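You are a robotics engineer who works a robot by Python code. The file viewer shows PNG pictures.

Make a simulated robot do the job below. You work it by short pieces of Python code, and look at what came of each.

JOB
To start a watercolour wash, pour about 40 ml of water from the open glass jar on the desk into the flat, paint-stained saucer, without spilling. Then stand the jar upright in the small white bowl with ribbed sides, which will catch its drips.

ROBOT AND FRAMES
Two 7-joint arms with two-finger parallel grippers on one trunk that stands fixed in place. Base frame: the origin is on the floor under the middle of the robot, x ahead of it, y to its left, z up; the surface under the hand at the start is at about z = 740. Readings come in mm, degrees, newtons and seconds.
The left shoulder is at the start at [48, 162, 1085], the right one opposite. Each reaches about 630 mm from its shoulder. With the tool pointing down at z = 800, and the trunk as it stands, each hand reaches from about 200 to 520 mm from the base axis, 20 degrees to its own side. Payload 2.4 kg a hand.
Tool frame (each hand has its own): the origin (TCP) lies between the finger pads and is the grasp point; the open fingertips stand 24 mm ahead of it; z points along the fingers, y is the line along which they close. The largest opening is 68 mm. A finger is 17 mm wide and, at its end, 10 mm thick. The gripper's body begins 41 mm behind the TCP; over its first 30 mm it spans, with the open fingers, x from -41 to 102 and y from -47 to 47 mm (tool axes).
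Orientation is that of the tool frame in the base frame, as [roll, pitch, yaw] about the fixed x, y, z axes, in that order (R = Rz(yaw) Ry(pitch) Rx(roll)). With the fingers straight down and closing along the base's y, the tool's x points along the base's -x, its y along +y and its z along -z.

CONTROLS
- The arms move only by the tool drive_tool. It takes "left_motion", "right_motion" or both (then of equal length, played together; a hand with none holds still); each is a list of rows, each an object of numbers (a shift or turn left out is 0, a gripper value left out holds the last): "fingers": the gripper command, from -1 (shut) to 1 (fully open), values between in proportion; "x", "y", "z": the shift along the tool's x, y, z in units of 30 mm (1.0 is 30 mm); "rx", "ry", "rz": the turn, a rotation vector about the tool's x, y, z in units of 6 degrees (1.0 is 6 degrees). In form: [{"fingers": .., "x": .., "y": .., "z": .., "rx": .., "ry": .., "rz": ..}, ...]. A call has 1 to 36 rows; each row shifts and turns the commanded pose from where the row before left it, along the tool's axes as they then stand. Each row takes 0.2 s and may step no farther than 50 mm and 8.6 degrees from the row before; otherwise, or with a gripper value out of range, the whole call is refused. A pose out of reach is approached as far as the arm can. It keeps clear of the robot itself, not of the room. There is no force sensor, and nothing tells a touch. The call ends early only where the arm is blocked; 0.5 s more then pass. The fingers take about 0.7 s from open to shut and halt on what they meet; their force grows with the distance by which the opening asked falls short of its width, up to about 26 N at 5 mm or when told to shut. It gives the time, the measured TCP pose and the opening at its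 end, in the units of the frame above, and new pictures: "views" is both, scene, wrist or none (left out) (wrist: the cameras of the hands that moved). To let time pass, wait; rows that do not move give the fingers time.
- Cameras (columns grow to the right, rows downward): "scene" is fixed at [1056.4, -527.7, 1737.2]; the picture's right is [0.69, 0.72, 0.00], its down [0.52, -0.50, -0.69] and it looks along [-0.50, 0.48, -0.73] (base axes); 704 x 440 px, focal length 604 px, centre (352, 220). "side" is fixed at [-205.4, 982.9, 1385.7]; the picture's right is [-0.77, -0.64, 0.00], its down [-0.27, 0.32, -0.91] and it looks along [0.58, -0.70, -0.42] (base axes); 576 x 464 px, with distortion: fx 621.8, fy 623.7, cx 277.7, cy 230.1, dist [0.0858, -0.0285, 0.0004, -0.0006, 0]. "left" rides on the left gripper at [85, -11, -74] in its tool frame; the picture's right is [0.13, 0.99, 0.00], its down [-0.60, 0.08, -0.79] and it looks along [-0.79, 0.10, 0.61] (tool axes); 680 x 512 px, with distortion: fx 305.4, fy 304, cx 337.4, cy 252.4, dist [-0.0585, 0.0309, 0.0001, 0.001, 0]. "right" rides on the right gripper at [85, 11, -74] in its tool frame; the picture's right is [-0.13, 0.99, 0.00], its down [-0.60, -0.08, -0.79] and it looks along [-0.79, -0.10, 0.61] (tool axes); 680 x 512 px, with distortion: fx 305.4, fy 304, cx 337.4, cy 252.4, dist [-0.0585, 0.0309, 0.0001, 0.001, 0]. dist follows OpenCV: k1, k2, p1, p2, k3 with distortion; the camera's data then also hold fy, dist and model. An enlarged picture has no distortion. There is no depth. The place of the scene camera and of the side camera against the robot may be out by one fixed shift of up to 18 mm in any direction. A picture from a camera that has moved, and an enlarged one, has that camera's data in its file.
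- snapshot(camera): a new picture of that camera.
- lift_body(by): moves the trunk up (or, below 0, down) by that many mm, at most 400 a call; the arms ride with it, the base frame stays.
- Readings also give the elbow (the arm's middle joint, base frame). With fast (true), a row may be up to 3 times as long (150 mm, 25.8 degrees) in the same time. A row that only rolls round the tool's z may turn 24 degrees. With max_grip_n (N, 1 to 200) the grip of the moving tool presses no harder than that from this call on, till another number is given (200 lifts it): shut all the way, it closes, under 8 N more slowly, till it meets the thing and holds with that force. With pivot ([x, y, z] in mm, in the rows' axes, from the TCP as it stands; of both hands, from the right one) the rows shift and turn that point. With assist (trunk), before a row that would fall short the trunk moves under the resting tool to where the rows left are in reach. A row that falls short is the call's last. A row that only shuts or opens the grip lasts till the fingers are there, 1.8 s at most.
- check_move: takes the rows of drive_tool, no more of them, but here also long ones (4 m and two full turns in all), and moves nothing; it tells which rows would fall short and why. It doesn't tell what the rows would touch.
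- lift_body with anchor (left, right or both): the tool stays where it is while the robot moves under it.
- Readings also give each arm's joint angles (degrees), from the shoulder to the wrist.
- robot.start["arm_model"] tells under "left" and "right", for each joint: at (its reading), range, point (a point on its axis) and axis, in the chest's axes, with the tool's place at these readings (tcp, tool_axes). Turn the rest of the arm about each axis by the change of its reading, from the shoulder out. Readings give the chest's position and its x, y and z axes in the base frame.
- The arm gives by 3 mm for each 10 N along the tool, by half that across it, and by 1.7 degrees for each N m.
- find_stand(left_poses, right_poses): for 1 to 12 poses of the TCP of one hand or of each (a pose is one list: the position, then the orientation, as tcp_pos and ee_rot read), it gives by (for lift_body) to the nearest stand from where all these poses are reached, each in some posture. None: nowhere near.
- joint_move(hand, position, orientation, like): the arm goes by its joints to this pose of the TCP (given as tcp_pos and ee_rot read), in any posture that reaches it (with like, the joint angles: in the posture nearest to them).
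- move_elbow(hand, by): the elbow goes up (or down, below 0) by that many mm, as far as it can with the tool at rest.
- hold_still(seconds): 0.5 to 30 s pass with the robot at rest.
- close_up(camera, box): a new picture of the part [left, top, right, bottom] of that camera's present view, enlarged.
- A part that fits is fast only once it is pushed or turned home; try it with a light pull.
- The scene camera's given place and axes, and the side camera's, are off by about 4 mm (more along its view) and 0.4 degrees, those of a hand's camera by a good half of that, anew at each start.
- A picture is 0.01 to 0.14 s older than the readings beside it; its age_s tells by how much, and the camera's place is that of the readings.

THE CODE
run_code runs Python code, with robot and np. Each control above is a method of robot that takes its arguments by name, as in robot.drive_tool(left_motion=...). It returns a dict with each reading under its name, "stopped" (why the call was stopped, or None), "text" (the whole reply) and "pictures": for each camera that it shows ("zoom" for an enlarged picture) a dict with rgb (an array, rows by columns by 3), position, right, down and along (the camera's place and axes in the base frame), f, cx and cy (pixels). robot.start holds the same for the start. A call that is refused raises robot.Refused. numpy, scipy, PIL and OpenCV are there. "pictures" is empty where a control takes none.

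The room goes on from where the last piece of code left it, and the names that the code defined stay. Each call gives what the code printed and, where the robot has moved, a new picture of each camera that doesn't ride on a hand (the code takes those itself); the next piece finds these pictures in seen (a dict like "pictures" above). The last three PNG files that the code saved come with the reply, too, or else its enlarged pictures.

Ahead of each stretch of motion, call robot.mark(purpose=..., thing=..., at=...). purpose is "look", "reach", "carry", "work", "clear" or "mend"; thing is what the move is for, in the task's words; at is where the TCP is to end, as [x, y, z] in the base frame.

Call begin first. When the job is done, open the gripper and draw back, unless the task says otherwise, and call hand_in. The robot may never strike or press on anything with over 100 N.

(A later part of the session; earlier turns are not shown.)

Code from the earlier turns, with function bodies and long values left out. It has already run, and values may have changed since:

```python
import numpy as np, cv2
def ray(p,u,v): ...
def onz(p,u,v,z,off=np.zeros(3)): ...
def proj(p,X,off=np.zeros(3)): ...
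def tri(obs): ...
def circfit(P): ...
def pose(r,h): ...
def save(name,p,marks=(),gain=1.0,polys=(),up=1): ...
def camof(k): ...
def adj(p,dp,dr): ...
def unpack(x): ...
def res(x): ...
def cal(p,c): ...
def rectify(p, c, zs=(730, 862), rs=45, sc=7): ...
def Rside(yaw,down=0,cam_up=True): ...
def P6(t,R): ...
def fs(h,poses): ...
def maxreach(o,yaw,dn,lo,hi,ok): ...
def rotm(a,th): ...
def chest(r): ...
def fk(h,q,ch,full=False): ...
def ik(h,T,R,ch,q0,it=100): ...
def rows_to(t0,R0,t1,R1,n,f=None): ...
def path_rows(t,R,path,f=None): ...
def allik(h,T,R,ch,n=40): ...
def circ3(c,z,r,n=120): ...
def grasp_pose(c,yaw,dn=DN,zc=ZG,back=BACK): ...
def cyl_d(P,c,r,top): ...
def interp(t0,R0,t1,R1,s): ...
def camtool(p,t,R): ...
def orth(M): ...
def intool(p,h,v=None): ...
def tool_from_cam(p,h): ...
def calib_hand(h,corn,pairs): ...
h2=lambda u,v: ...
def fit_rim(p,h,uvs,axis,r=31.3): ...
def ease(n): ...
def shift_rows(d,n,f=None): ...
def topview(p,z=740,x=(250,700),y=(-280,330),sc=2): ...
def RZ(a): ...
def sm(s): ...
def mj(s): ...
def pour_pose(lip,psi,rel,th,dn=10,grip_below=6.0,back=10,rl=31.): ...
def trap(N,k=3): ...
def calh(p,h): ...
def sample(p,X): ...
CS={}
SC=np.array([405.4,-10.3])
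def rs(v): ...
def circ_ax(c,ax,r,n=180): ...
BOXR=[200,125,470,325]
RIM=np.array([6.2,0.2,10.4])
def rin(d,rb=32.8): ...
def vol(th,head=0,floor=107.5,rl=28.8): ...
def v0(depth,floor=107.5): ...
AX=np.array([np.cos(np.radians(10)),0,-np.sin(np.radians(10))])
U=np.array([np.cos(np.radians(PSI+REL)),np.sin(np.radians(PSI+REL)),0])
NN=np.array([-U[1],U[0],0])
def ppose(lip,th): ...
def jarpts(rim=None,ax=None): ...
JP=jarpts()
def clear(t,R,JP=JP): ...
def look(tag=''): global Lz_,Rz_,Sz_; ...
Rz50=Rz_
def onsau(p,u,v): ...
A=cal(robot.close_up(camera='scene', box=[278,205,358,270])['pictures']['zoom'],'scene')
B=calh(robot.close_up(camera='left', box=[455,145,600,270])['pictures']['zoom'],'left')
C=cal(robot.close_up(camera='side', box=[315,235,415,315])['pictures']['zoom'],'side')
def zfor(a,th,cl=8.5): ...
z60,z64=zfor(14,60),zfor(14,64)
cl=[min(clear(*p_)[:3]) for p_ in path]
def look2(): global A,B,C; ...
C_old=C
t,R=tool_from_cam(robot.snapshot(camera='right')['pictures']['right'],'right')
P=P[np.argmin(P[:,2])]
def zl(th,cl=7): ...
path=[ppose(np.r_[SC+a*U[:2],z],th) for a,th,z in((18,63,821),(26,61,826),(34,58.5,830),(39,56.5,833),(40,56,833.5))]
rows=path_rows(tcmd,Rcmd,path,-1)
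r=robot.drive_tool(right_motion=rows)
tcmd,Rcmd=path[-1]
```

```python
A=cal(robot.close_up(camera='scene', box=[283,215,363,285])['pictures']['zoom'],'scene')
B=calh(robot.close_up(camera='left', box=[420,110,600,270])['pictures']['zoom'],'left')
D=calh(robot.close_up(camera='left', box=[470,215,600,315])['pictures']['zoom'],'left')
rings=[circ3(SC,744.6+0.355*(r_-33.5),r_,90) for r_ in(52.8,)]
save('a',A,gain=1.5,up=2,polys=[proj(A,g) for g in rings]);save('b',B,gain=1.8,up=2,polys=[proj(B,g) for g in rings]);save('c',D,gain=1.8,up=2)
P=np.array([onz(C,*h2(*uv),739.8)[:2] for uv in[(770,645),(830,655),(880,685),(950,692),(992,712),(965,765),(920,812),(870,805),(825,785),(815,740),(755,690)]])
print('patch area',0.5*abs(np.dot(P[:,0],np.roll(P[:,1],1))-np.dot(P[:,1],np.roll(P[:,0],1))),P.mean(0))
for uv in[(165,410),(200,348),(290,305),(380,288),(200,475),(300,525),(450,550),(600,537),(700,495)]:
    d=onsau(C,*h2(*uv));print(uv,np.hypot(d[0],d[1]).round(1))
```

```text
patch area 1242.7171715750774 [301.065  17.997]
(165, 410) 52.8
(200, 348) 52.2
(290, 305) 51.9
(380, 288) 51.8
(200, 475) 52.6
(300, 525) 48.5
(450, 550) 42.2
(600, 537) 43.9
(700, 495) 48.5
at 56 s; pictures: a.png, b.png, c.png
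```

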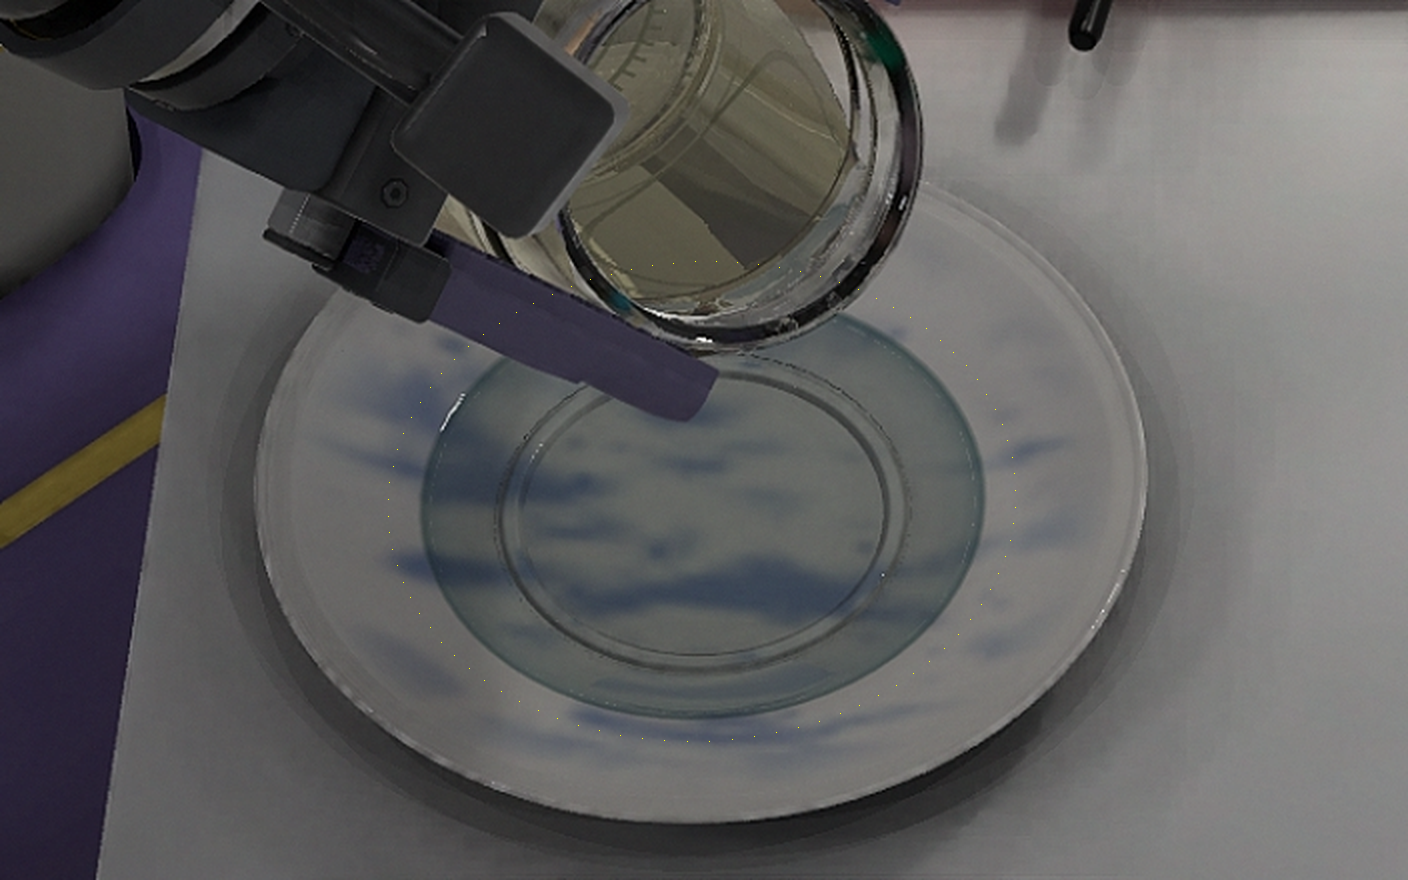

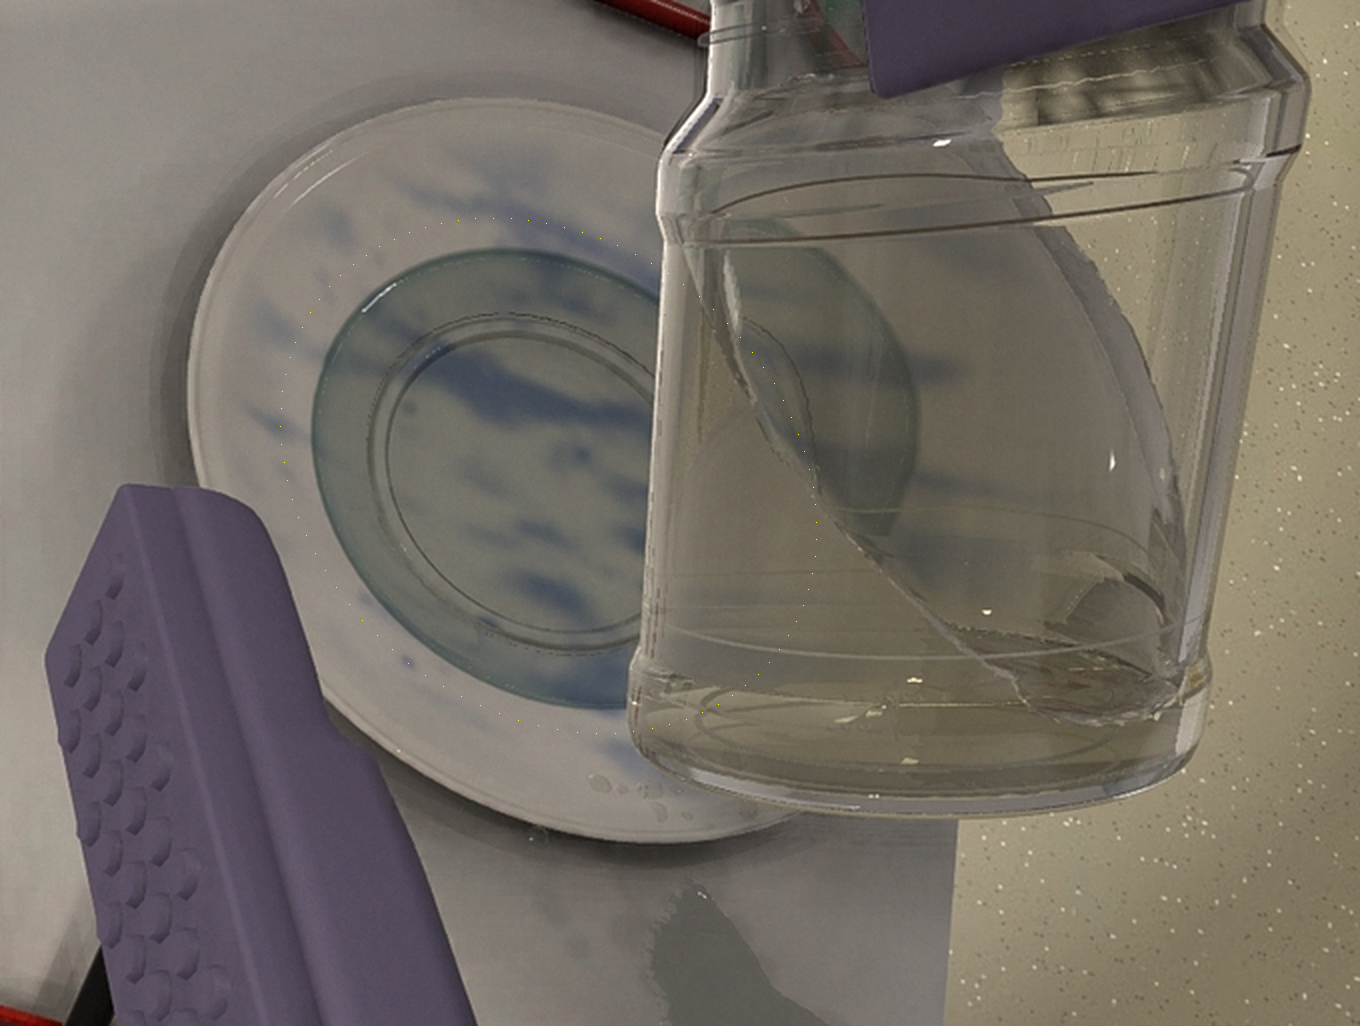

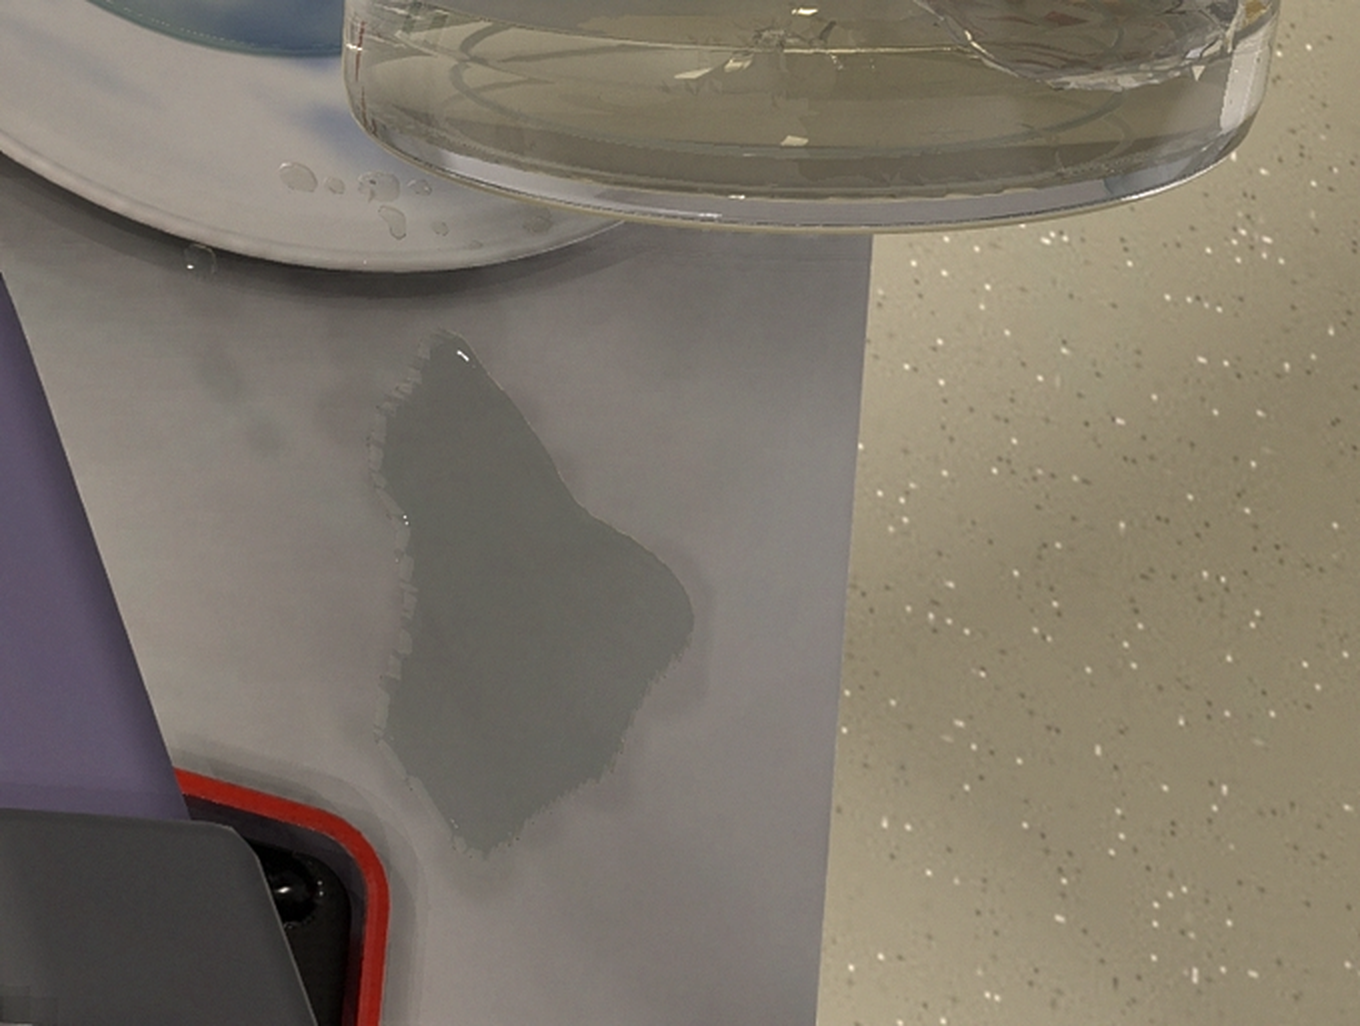

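```python
Rz56=robot.close_up(camera='right', box=BOXR)['pictures']['zoom']
t,R=tool_from_cam(Rz56,'right');print(np.degrees(np.arccos((R@AX)[2])))
def wline(R,depth,r_=32.8,rim=RIM,ax=AX):
    up=R.T@np.array([0,0,1.]);P=circ_ax(rim-depth*ax,ax,r_,720);c=rim-depth*ax
    s=-((P-c)@up)/(ax@up);P=P+s[:,None]*ax;d_=(rim-P)@ax
    return P[(d_>24)&(d_<107)]
q_=intool(Rz56,'right')
save('a',Rz56,gain=1.3,up=2,polys=[proj(q_,wline(R,d_)) for d_ in(46.3,56.3)])
t5,R5=tool_from_cam(Rz50,'right')
save('b',Rz50,gain=1.3,up=2,polys=[proj(q_,wline(R5,d_)) for d_ in(46.3,56.3)])
# pool circle in two cameras
pa=[h2(*a) for a in[(421,505),(440,425),(490,362),(850,315),(930,372),(975,440),(986,500),(965,580),(900,660),(810,707),(700,720),(590,703),(500,655),(440,580)]]
pb=[h2(*a) for a in[(312,425),(325,355),(370,297),(440,258),(510,247),(590,262),(650,292),(325,500),(365,580),(430,650),(510,693),(600,710)]]
for z in(748.5,749.5,750.5,751.5):
    print(z,[ (np.round(c_-cs,2),round(r_,2),round(e_,2)) for (c_,r_,e_),cs in zip([circfit([onz(p_,*uv,z) for uv in l]) for p_,l in((A,pa),(B,pb))],(CS['scene'],CS['left']))])
```

```text
56.17224735034615
748.5 [(array([-1.1 ,  0.97]), np.float64(47.77), np.float64(0.5)), (array([-0.56, -2.44]), np.float64(47.79), np.float64(0.24))]
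749.5 [(array([-0.45,  0.43]), np.float64(47.73), np.float64(0.5)), (array([-0.71, -1.51]), np.float64(47.63), np.float64(0.23))]
750.5 [(array([ 0.21, -0.1 ]), np.float64(47.68), np.float64(0.5)), (array([-0.87, -0.58]), np.float64(47.47), np.float64(0.23))]
751.5 [(array([ 0.87, -0.64]), np.float64(47.63), np.float64(0.5)), (array([-1.02,  0.35]), np.float64(47.3), np.float64(0.23))]
at 59 s; pictures: a.png, b.png
```

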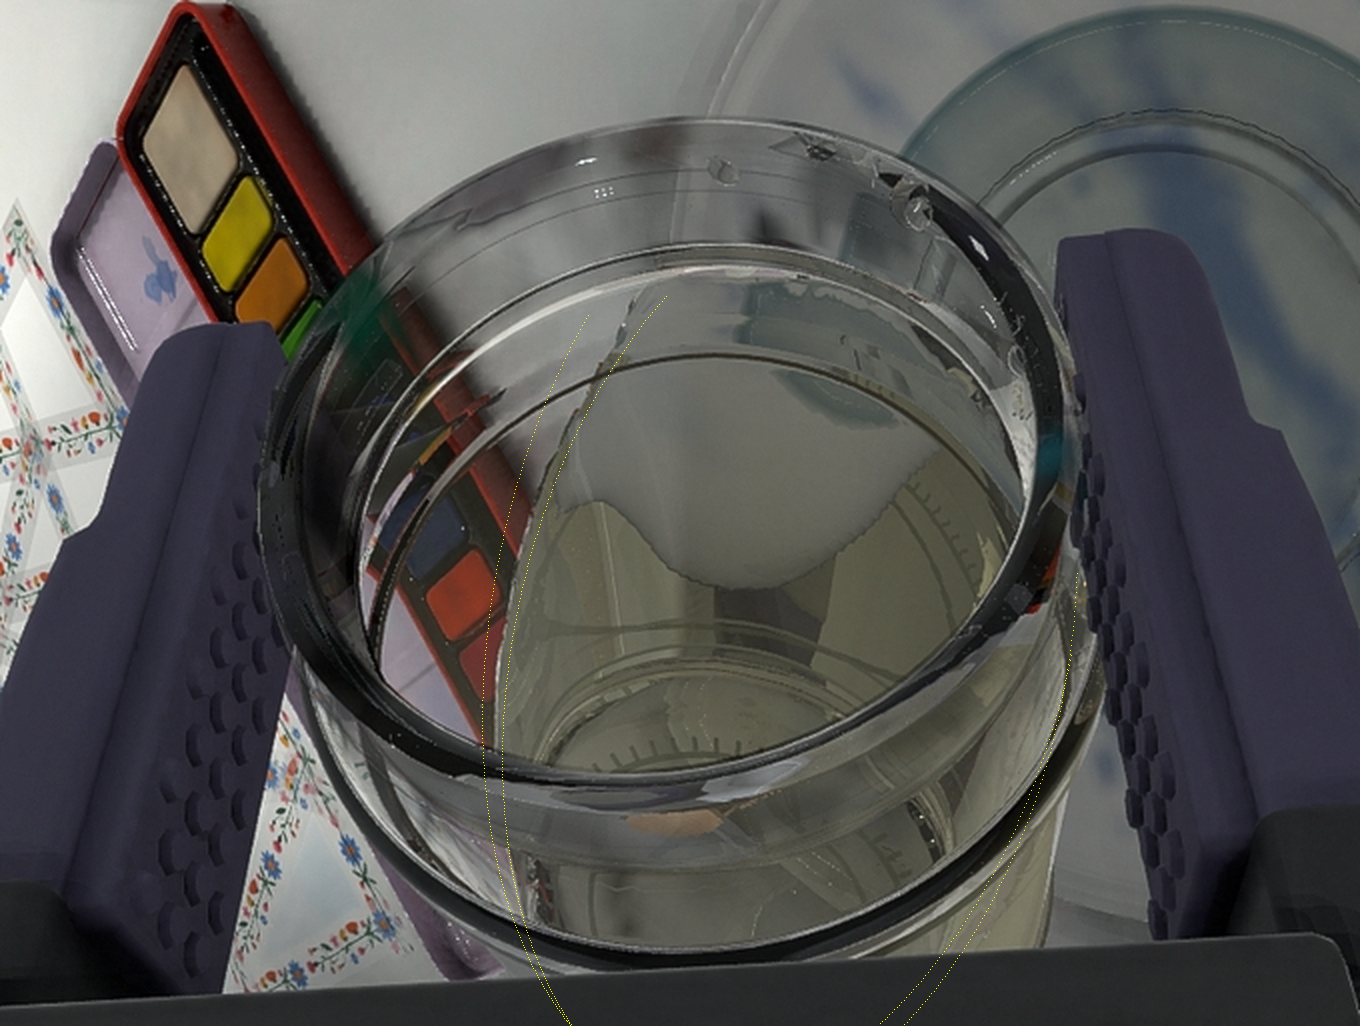

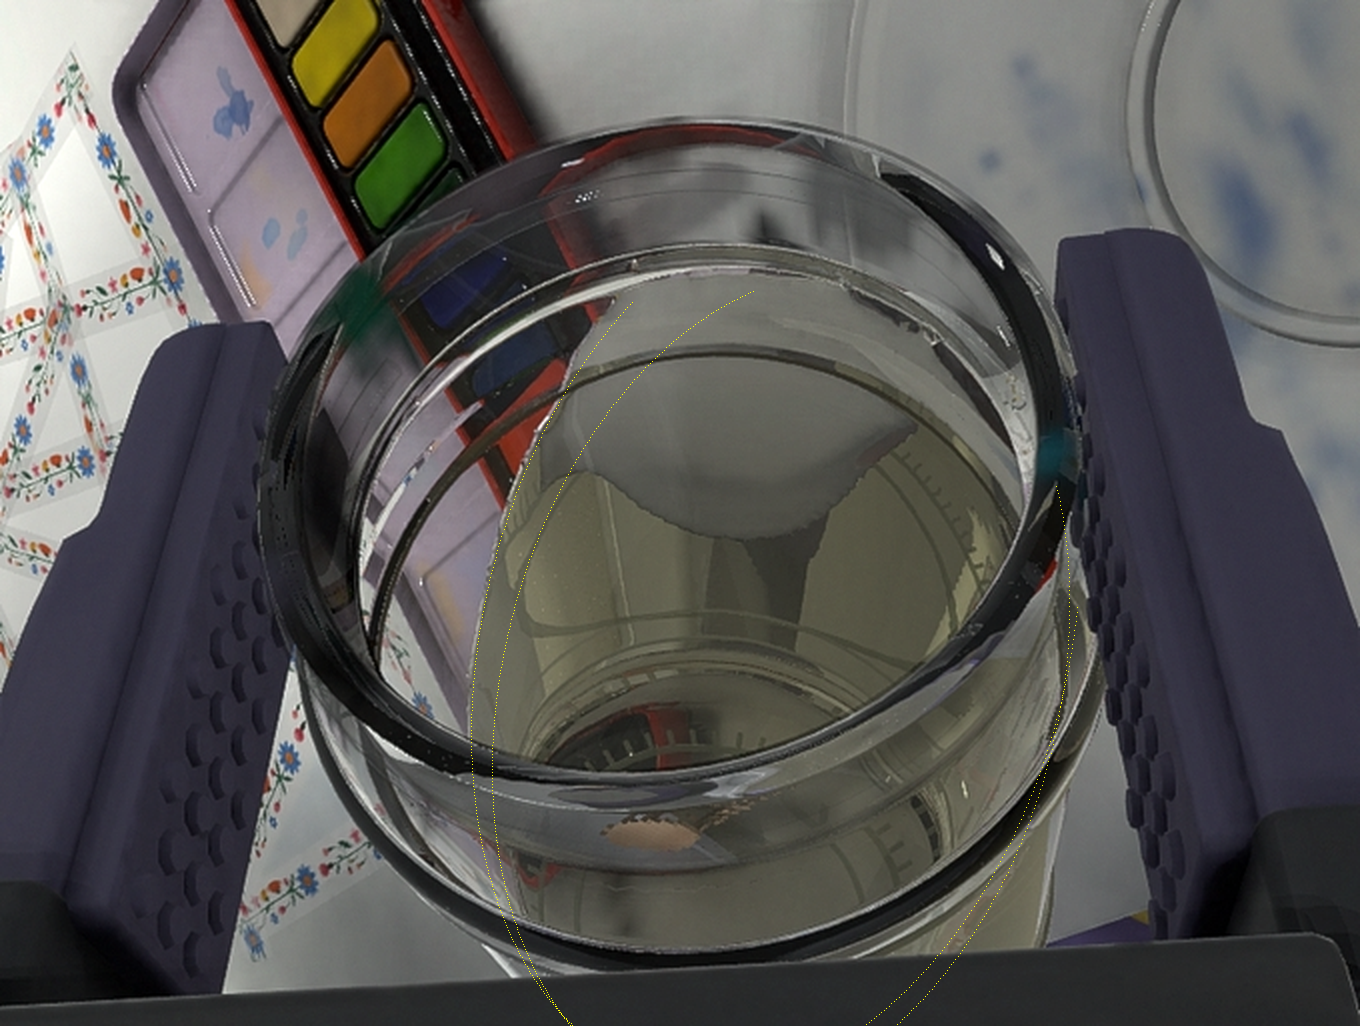

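```python
ths=np.arange(50,72,0.5);EQ=np.array([v0(46.3)-vol(t_) for t_ in ths])
def simflow(T,TH,out,k,h0,n=2):
    for t_ in np.arange(T[0],T[-1],0.01):
        h=(np.interp(np.interp(t_,T,TH),ths,EQ)-out)/6.6-h0
        if h>0: out+=k*h**n*0.01
    return out
T1=[33.8,35.3,36.9,37.2,41.7,43.9,51.0,51.4,52.0,53];TH1=[50,55.4,59.6,59.8,59.8,64,64,61,56,56]
from scipy.optimize import brentq
models=[]
for tot in(28,30,32):
    for h0 in(0,0.7,1.4):
        k=brentq(lambda k:simflow(T1,TH1,0,k,h0)-tot,0.02,30);models.append((tot,h0,k))
for top,hold in((66.5,10),(67,7),(67,9),(67.5,6)):
    seq=[56.6,58,60,62,63.8,65.2,top-0.5]+[top]*hold+[top-1,top-3.5,top-7,top-10.5]
    print(top,hold,[(m[0],m[1],round(simflow(np.arange(len(seq))*0.2,seq,m[0],m[2],m[1])-m[0],1)) for m in models])
print([(th,zfor(40,th,7)) for th in(50,56,60,63,65,67)])
```

```text
66.5 10 [(28, 0, np.float64(9.3)), (28, 0.7, np.float64(10.0)), (28, 1.4, np.float64(11.3)), (30, 0, np.float64(9.7)), (30, 0.7, np.float64(10.5)), (30, 1.4, np.float64(12.1)), (32, 0, np.float64(10.1)), (32, 0.7, np.float64(11.1)), (32, 1.4, np.float64(13.5))]
67 7 [(28, 0, np.float64(8.9)), (28, 0.7, np.float64(9.9)), (28, 1.4, np.float64(11.6)), (30, 0, np.float64(9.4)), (30, 0.7, np.float64(10.6)), (30, 1.4, np.float64(12.9)), (32, 0, np.float64(9.9)), (32, 0.7, np.float64(11.4)), (32, 1.4, np.float64(14.8))]
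67 9 [(28, 0, np.float64(10.4)), (28, 0.7, np.float64(11.4)), (28, 1.4, np.float64(13.1)), (30, 0, np.float64(10.9)), (30, 0.7, np.float64(12.1)), (30, 1.4, np.float64(14.4)), (32, 0, np.float64(11.4)), (32, 0.7, np.float64(12.9)), (32, 1.4, np.float64(16.1))]
67.5 6 [(28, 0, np.float64(9.5)), (28, 0.7, np.float64(10.8)), (28, 1.4, np.float64(13.0)), (30, 0, np.float64(10.1)), (30, 0.7, np.float64(11.7)), (30, 1.4, np.float64(14.6)), (32, 0, np.float64(10.8)), (32, 0.7, np.float64(12.7)), (32, 1.4, np.float64(16.9))]
[(50, 831.0), (56, 825.0), (60, 820.0), (63, 816.0), (65, 813.0), (67, 811.0)]
at 59 s; pictures: none, as the robot has not moved
```

```python
zt=lambda th:np.interp(th,[40,50,56,60,63,65,67],[846,835,828.5,823,819,816,814])
seq=[56.6,58,60,62,63.8,65.2,66.5]+[67]*9+[66,63.5,60,56.5,54,53]
path=[ppose(np.r_[SC+40*U[:2],zt(th)+(3 if i==0 else 1 if i==1 else 0)],th) for i,th in enumerate(seq)]
print(min(min(clear(*p_)[:3]) for p_ in path))
rows=path_rows(tcmd,Rcmd,path,-1)
print(robot.check_move(right_motion=rows)['text'])
robot.mark(purpose='work',thing='pour water from the jar into the saucer',at=[float(v) for v in path[-1][0]])
r=robot.drive_tool(right_motion=rows);tcmd,Rcmd=path[-1];print(r['time_s'],r['right_tcp_pos'],r['right_ee_rot'],r['stopped'])
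look2()
```

```text
10.1
every row is in reach
67.2 [415.2, -21.4, 860.2] [-139.7, -29.7, -6.7] None
at 68 s; pictures: scene, side, a.png, b.png, c.png
```

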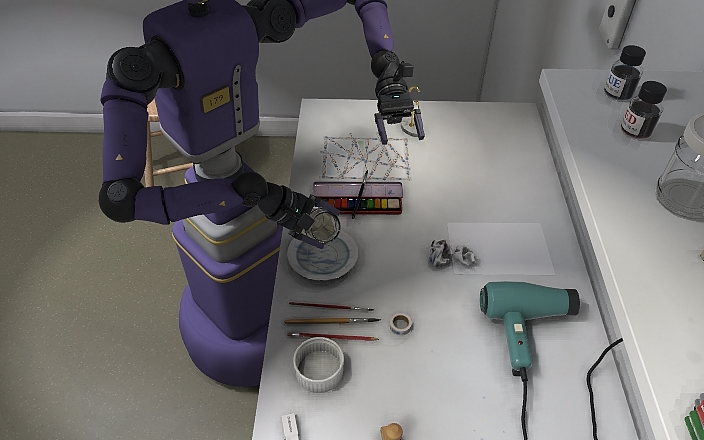

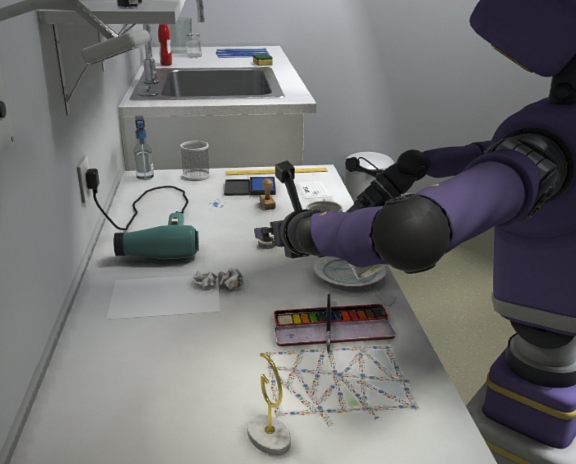

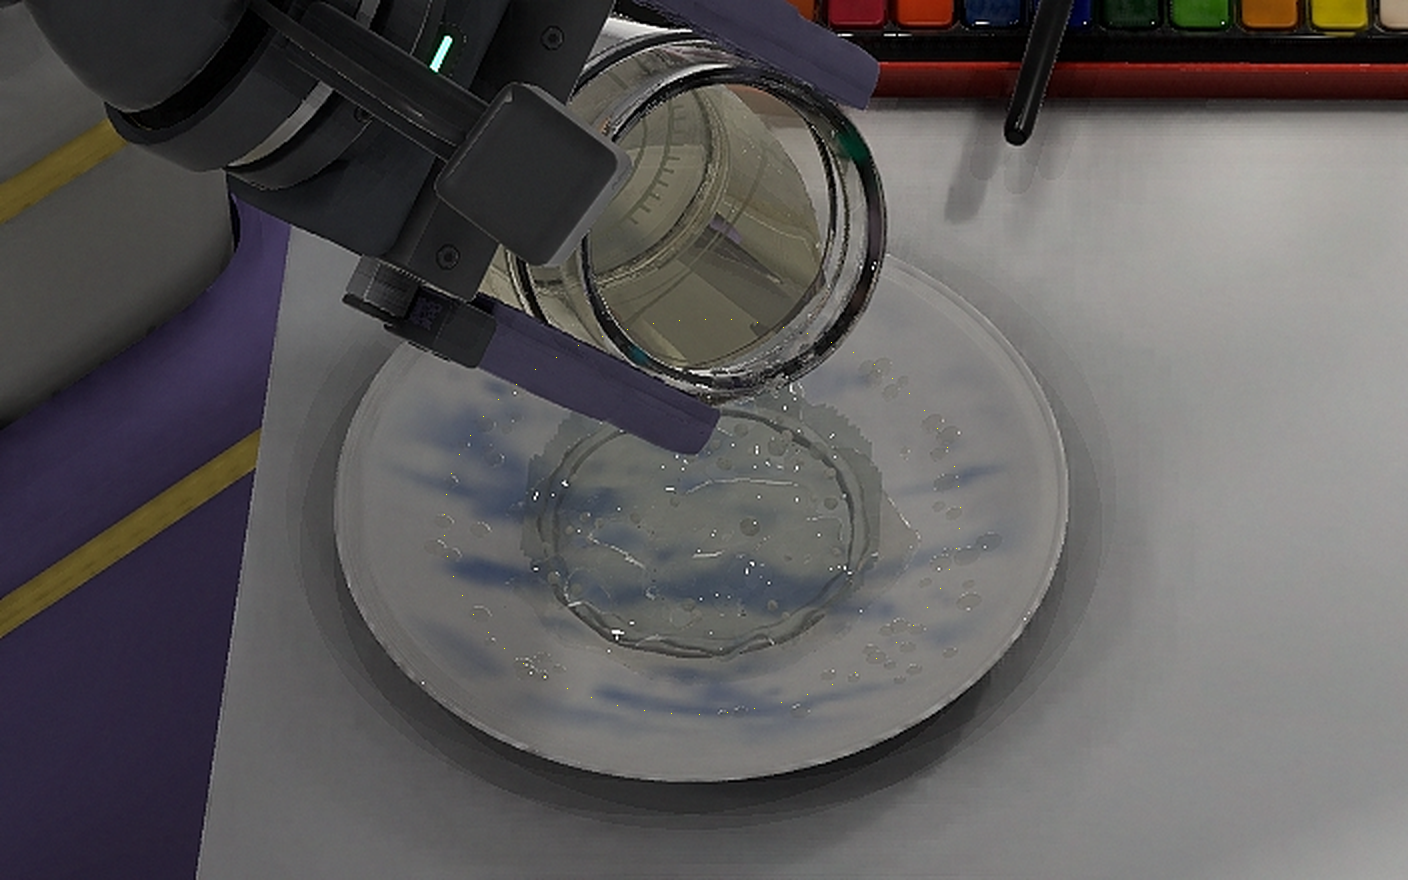

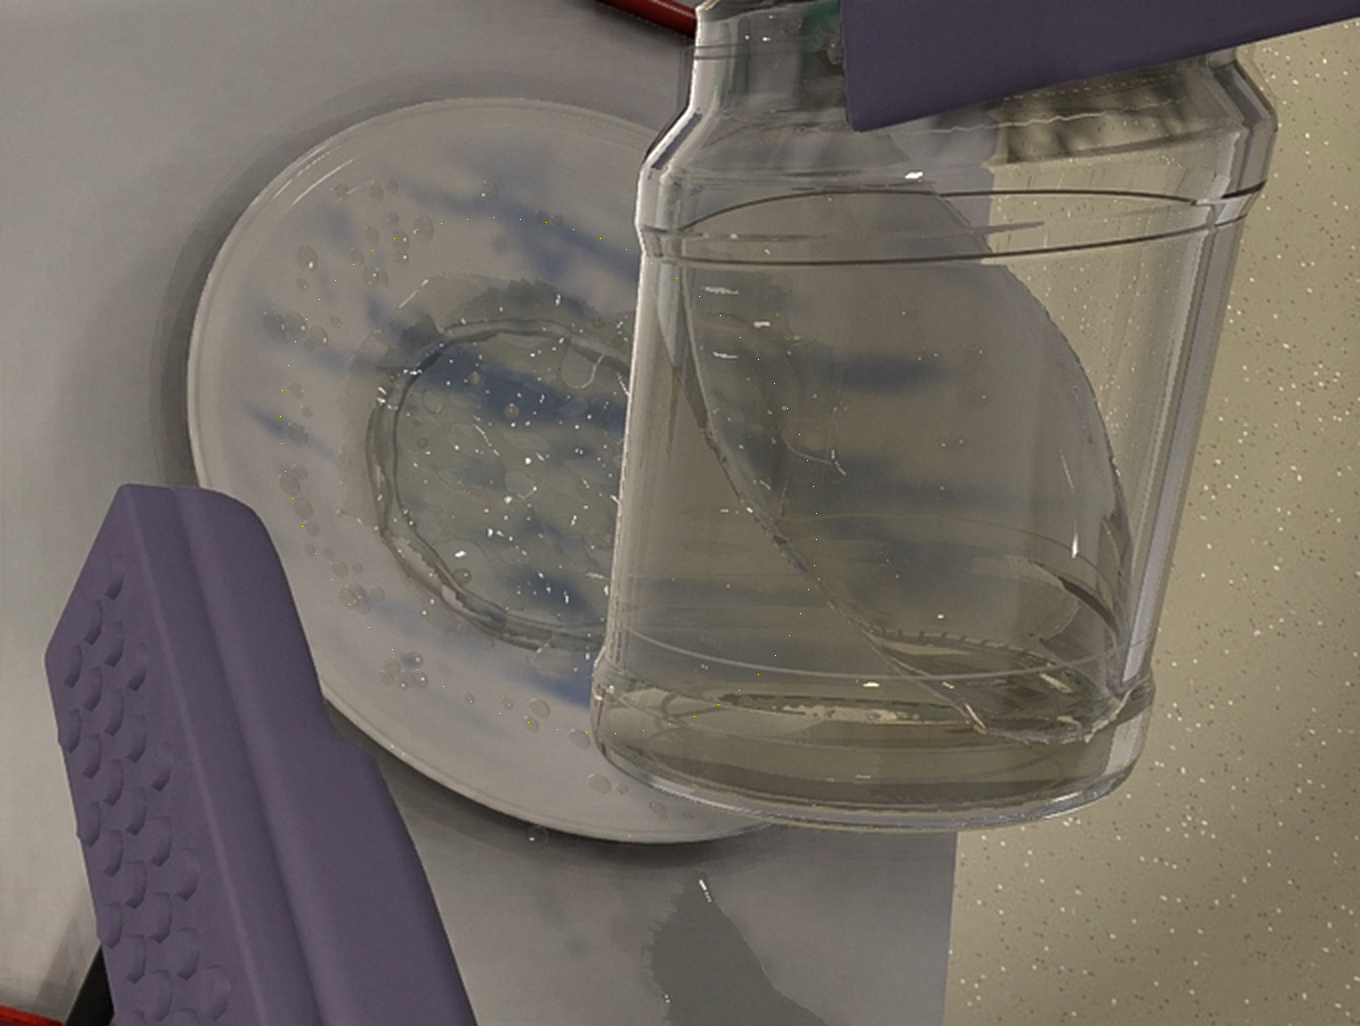

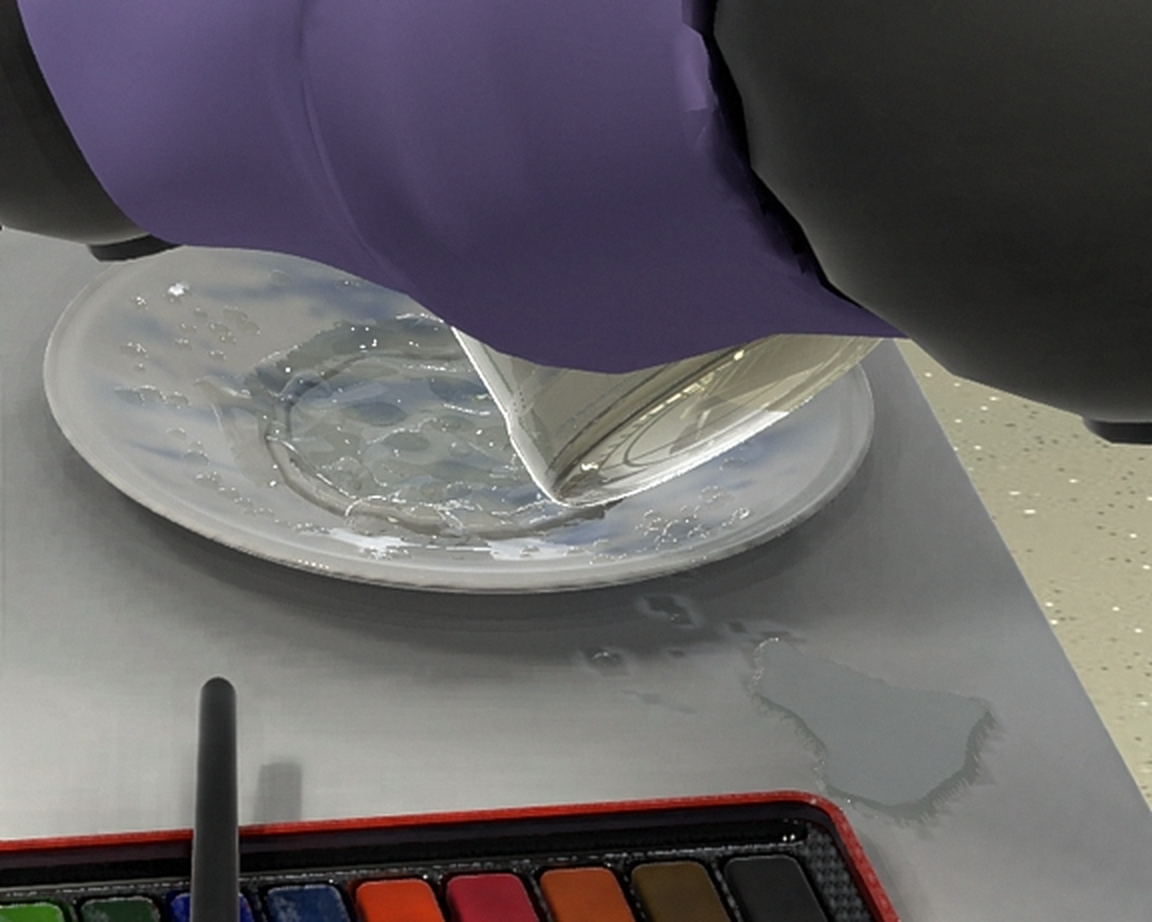

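```python
A=cal(robot.close_up(camera='scene', box=[283,215,363,285])['pictures']['zoom'],'scene')
B=calh(robot.close_up(camera='left', box=[420,110,600,270])['pictures']['zoom'],'left')
Rz53=robot.close_up(camera='right', box=BOXR)['pictures']['zoom']
t,R=tool_from_cam(Rz53,'right');print(np.degrees(np.arccos((R@AX)[2])))
rings=[circ3(SC,752.3,52.3,90)]
save('a',A,gain=1.5,up=2,polys=[proj(A,g) for g in rings]);save('b',B,gain=1.8,up=2,polys=[proj(B,g) for g in rings])
save('c',Rz53,gain=1.3,up=2,polys=[proj(q_,wline(R,d_)) for d_ in(53.3,63.3)])
```

```text
53.04233248774491
at 71 s; pictures: a.png, b.png, c.png
```

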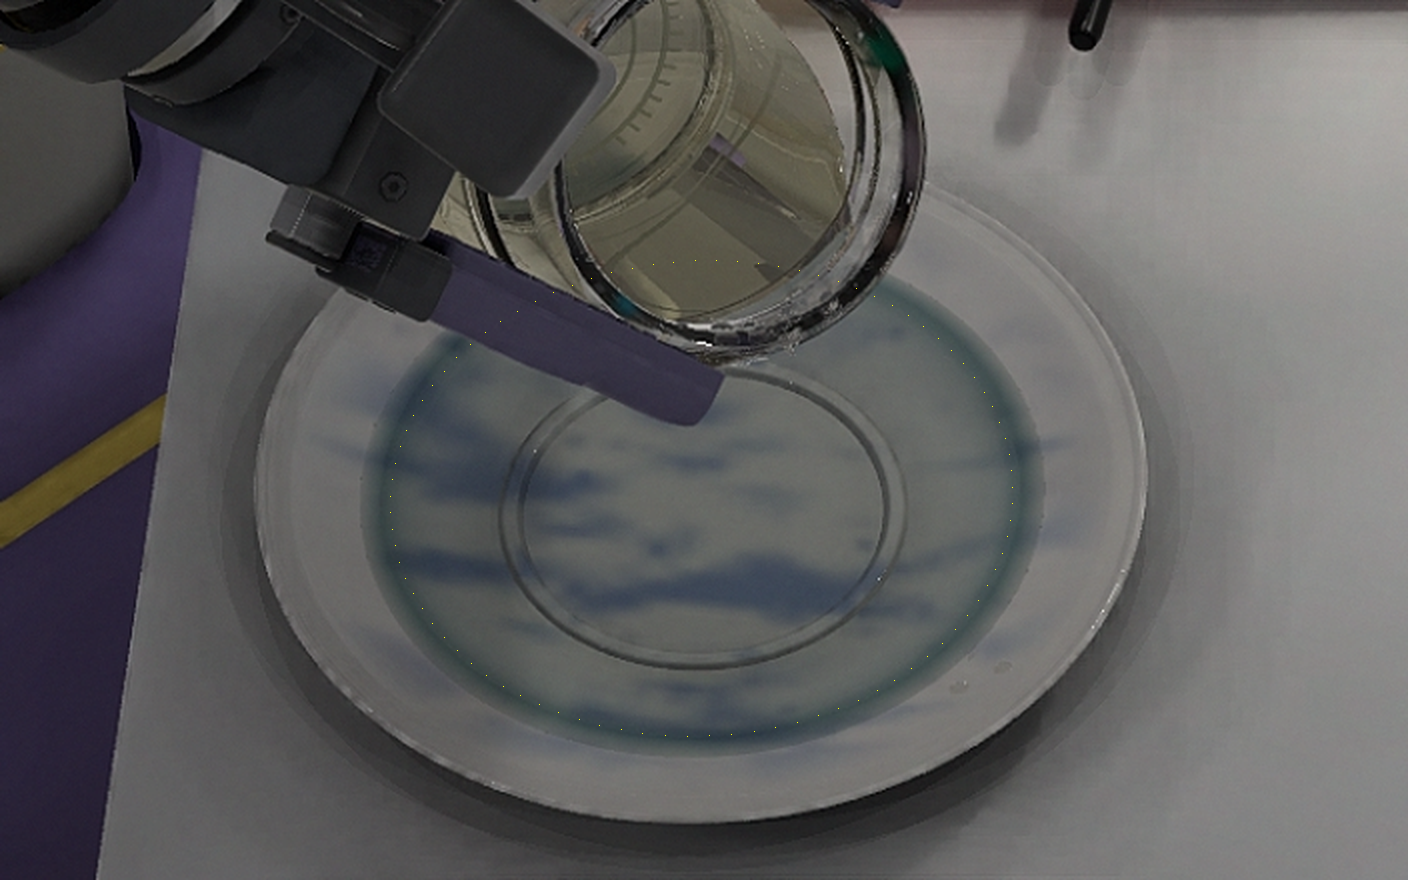

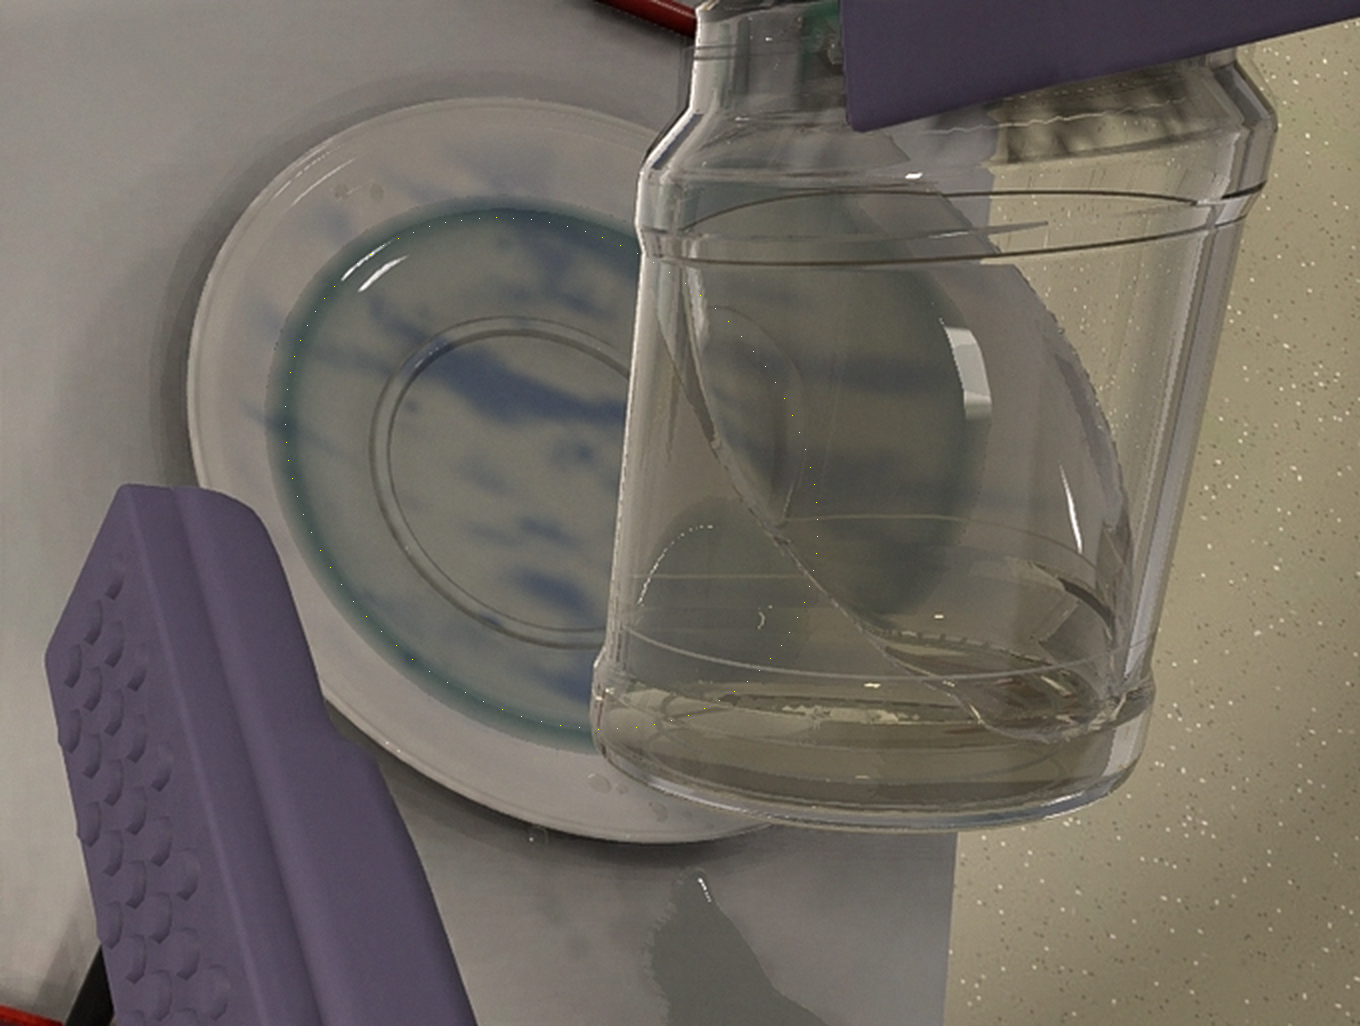

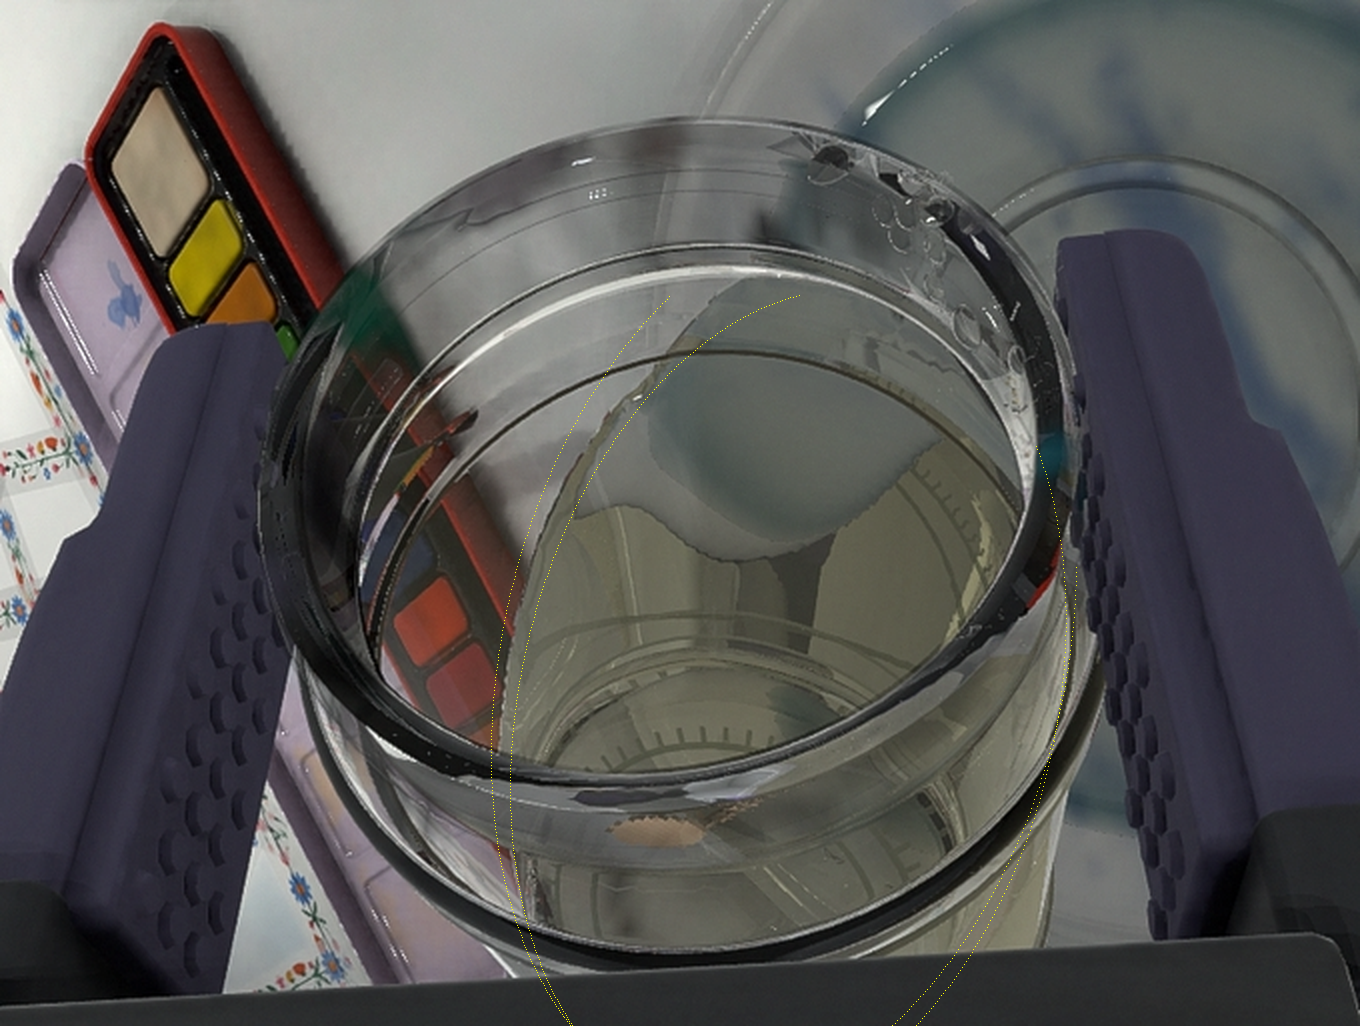

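```python
N=13;path=[];th0=53.
def corner(th): t_=np.radians(th);return np.array([-113.4*np.sin(t_)+5.4*np.cos(t_),-113.4*np.cos(t_)-5.4*np.sin(t_)])
c0=np.array([40,zt(53)])+corner(53);print(c0)
for i in range(1,N+1):
    s=sm(i/N);th=th0*(1-s);c_=c0+(np.array([42,786])-c0)*np.array([s,sm(i/N*1.1)])
    l=c_-corner(th);path.append(ppose(np.r_[SC+l[0]*U[:2],l[1]],th))
print([ (p_[0].round(0).tolist(),clear(*p_)[1]) for p_ in path[::2]])
rows=path_rows(tcmd,Rcmd,path,-1)
c=robot.check_move(right_motion=rows)['text'];print(c,max(6*np.linalg.norm([a['rx'],a['ry'],a['rz']]) for a in rows))
assert 'every row' in c and min(min(clear(*p_)[:3]) for p_ in path)>8
robot.mark(purpose='carry',thing='open glass jar, to the small white ribbed bowl',at=[592,-193,853])
r=robot.drive_tool(right_motion=rows);tcmd,Rcmd=path[-1];print(r['text'])
```

```text
[-47.315 759.192]
[([416.0, -21.0, 862.0], np.float64(12.0)), ([415.0, -21.0, 871.0], np.float64(19.4)), ([412.0, -20.0, 884.0], np.float64(26.1)), ([408.0, -19.0, 894.0], np.float64(32.6)), ([404.0, -18.0, 898.0], np.float64(38.1)), ([402.0, -17.0, 897.0], np.float64(41.0)), ([401.0, -17.0, 895.0], np.float64(39.2))]
every row is in reach 6.10332271279017
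time_s: 76.8
left_tcp_pos: [387.4, 234.7, 939.0]
left_ee_rot: [179.6, -68.0, -31.6]
left_opening: 67.9
left_joint angles: [29.7, 93.7, -46.9, 122.6, 5.6, -0.5, -105.7]
left_elbow: [65.8, 402.0, 1089.9]
right_tcp_pos: [401.1, -15.5, 893.3]
right_ee_rot: [-178.4, -79.9, 28.4]
right_opening: 62.0
right_joint angles: [37.5, 40.4, -65.5, 121.8, -23.9, -41.8, -109.6]
right_elbow: [160.0, -298.3, 923.4]
right joints allow a turn about the tool's z of: [190.0, -130.0]
trunk travel left (down, up): [-300.0, 550.0]
chest position: [33.5, 1.8, 1087.7]
chest axes: [[0.993, -0.0002, -0.1182], [0.0, 1.0, -0.0013], [0.1182, 0.0012, 0.993]]
at 77 s; pictures: scene, side
```

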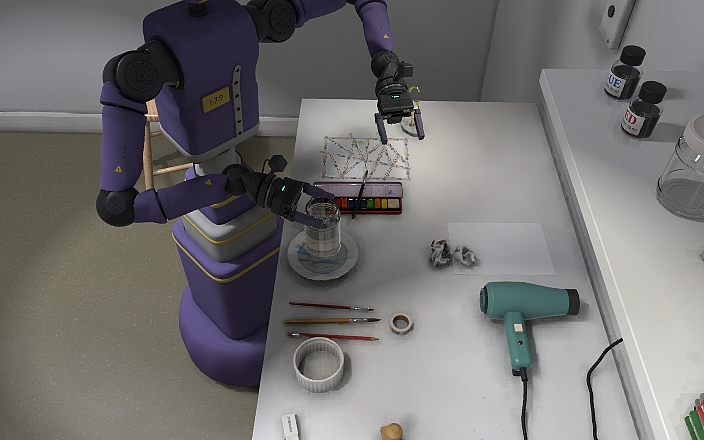

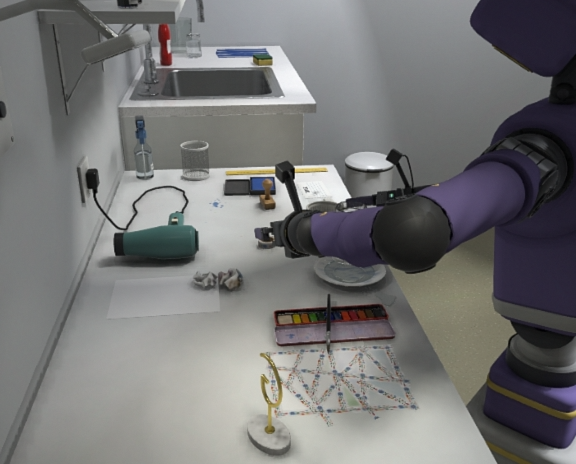

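```python
Ru=robot.close_up(camera='right', box=BOXR)['pictures']['zoom'];t,R=tool_from_cam(Ru,'right');print(t,R@AX)
save('a',Ru,gain=1.3,up=2,polys=[proj(q_,circ_ax(RIM,AX,31.25,400))]+[proj(q_,wline(R,d_,33)) for d_ in(56.3,61.3)])
B=calh(robot.close_up(camera='left', box=[400,20,640,290])['pictures']['zoom'],'left')
rings=[t+g@R.T for g in(circ_ax(RIM,AX,31.25,300),circ_ax(RIM-111.5*AX,AX,36.4,300))]
save('b',B,gain=1.6,up=2,polys=[proj(B,g) for g in rings])
A=cal(robot.close_up(camera='scene', box=[265,185,385,295])['pictures']['zoom'],'scene')
save('c',A,gain=1.5,up=2,polys=[proj(A,g) for g in rings])
```

```text
[401.074 -15.044 892.546] [0.    0.005 1.   ]
at 79 s; pictures: a.png, b.png, c.png
```

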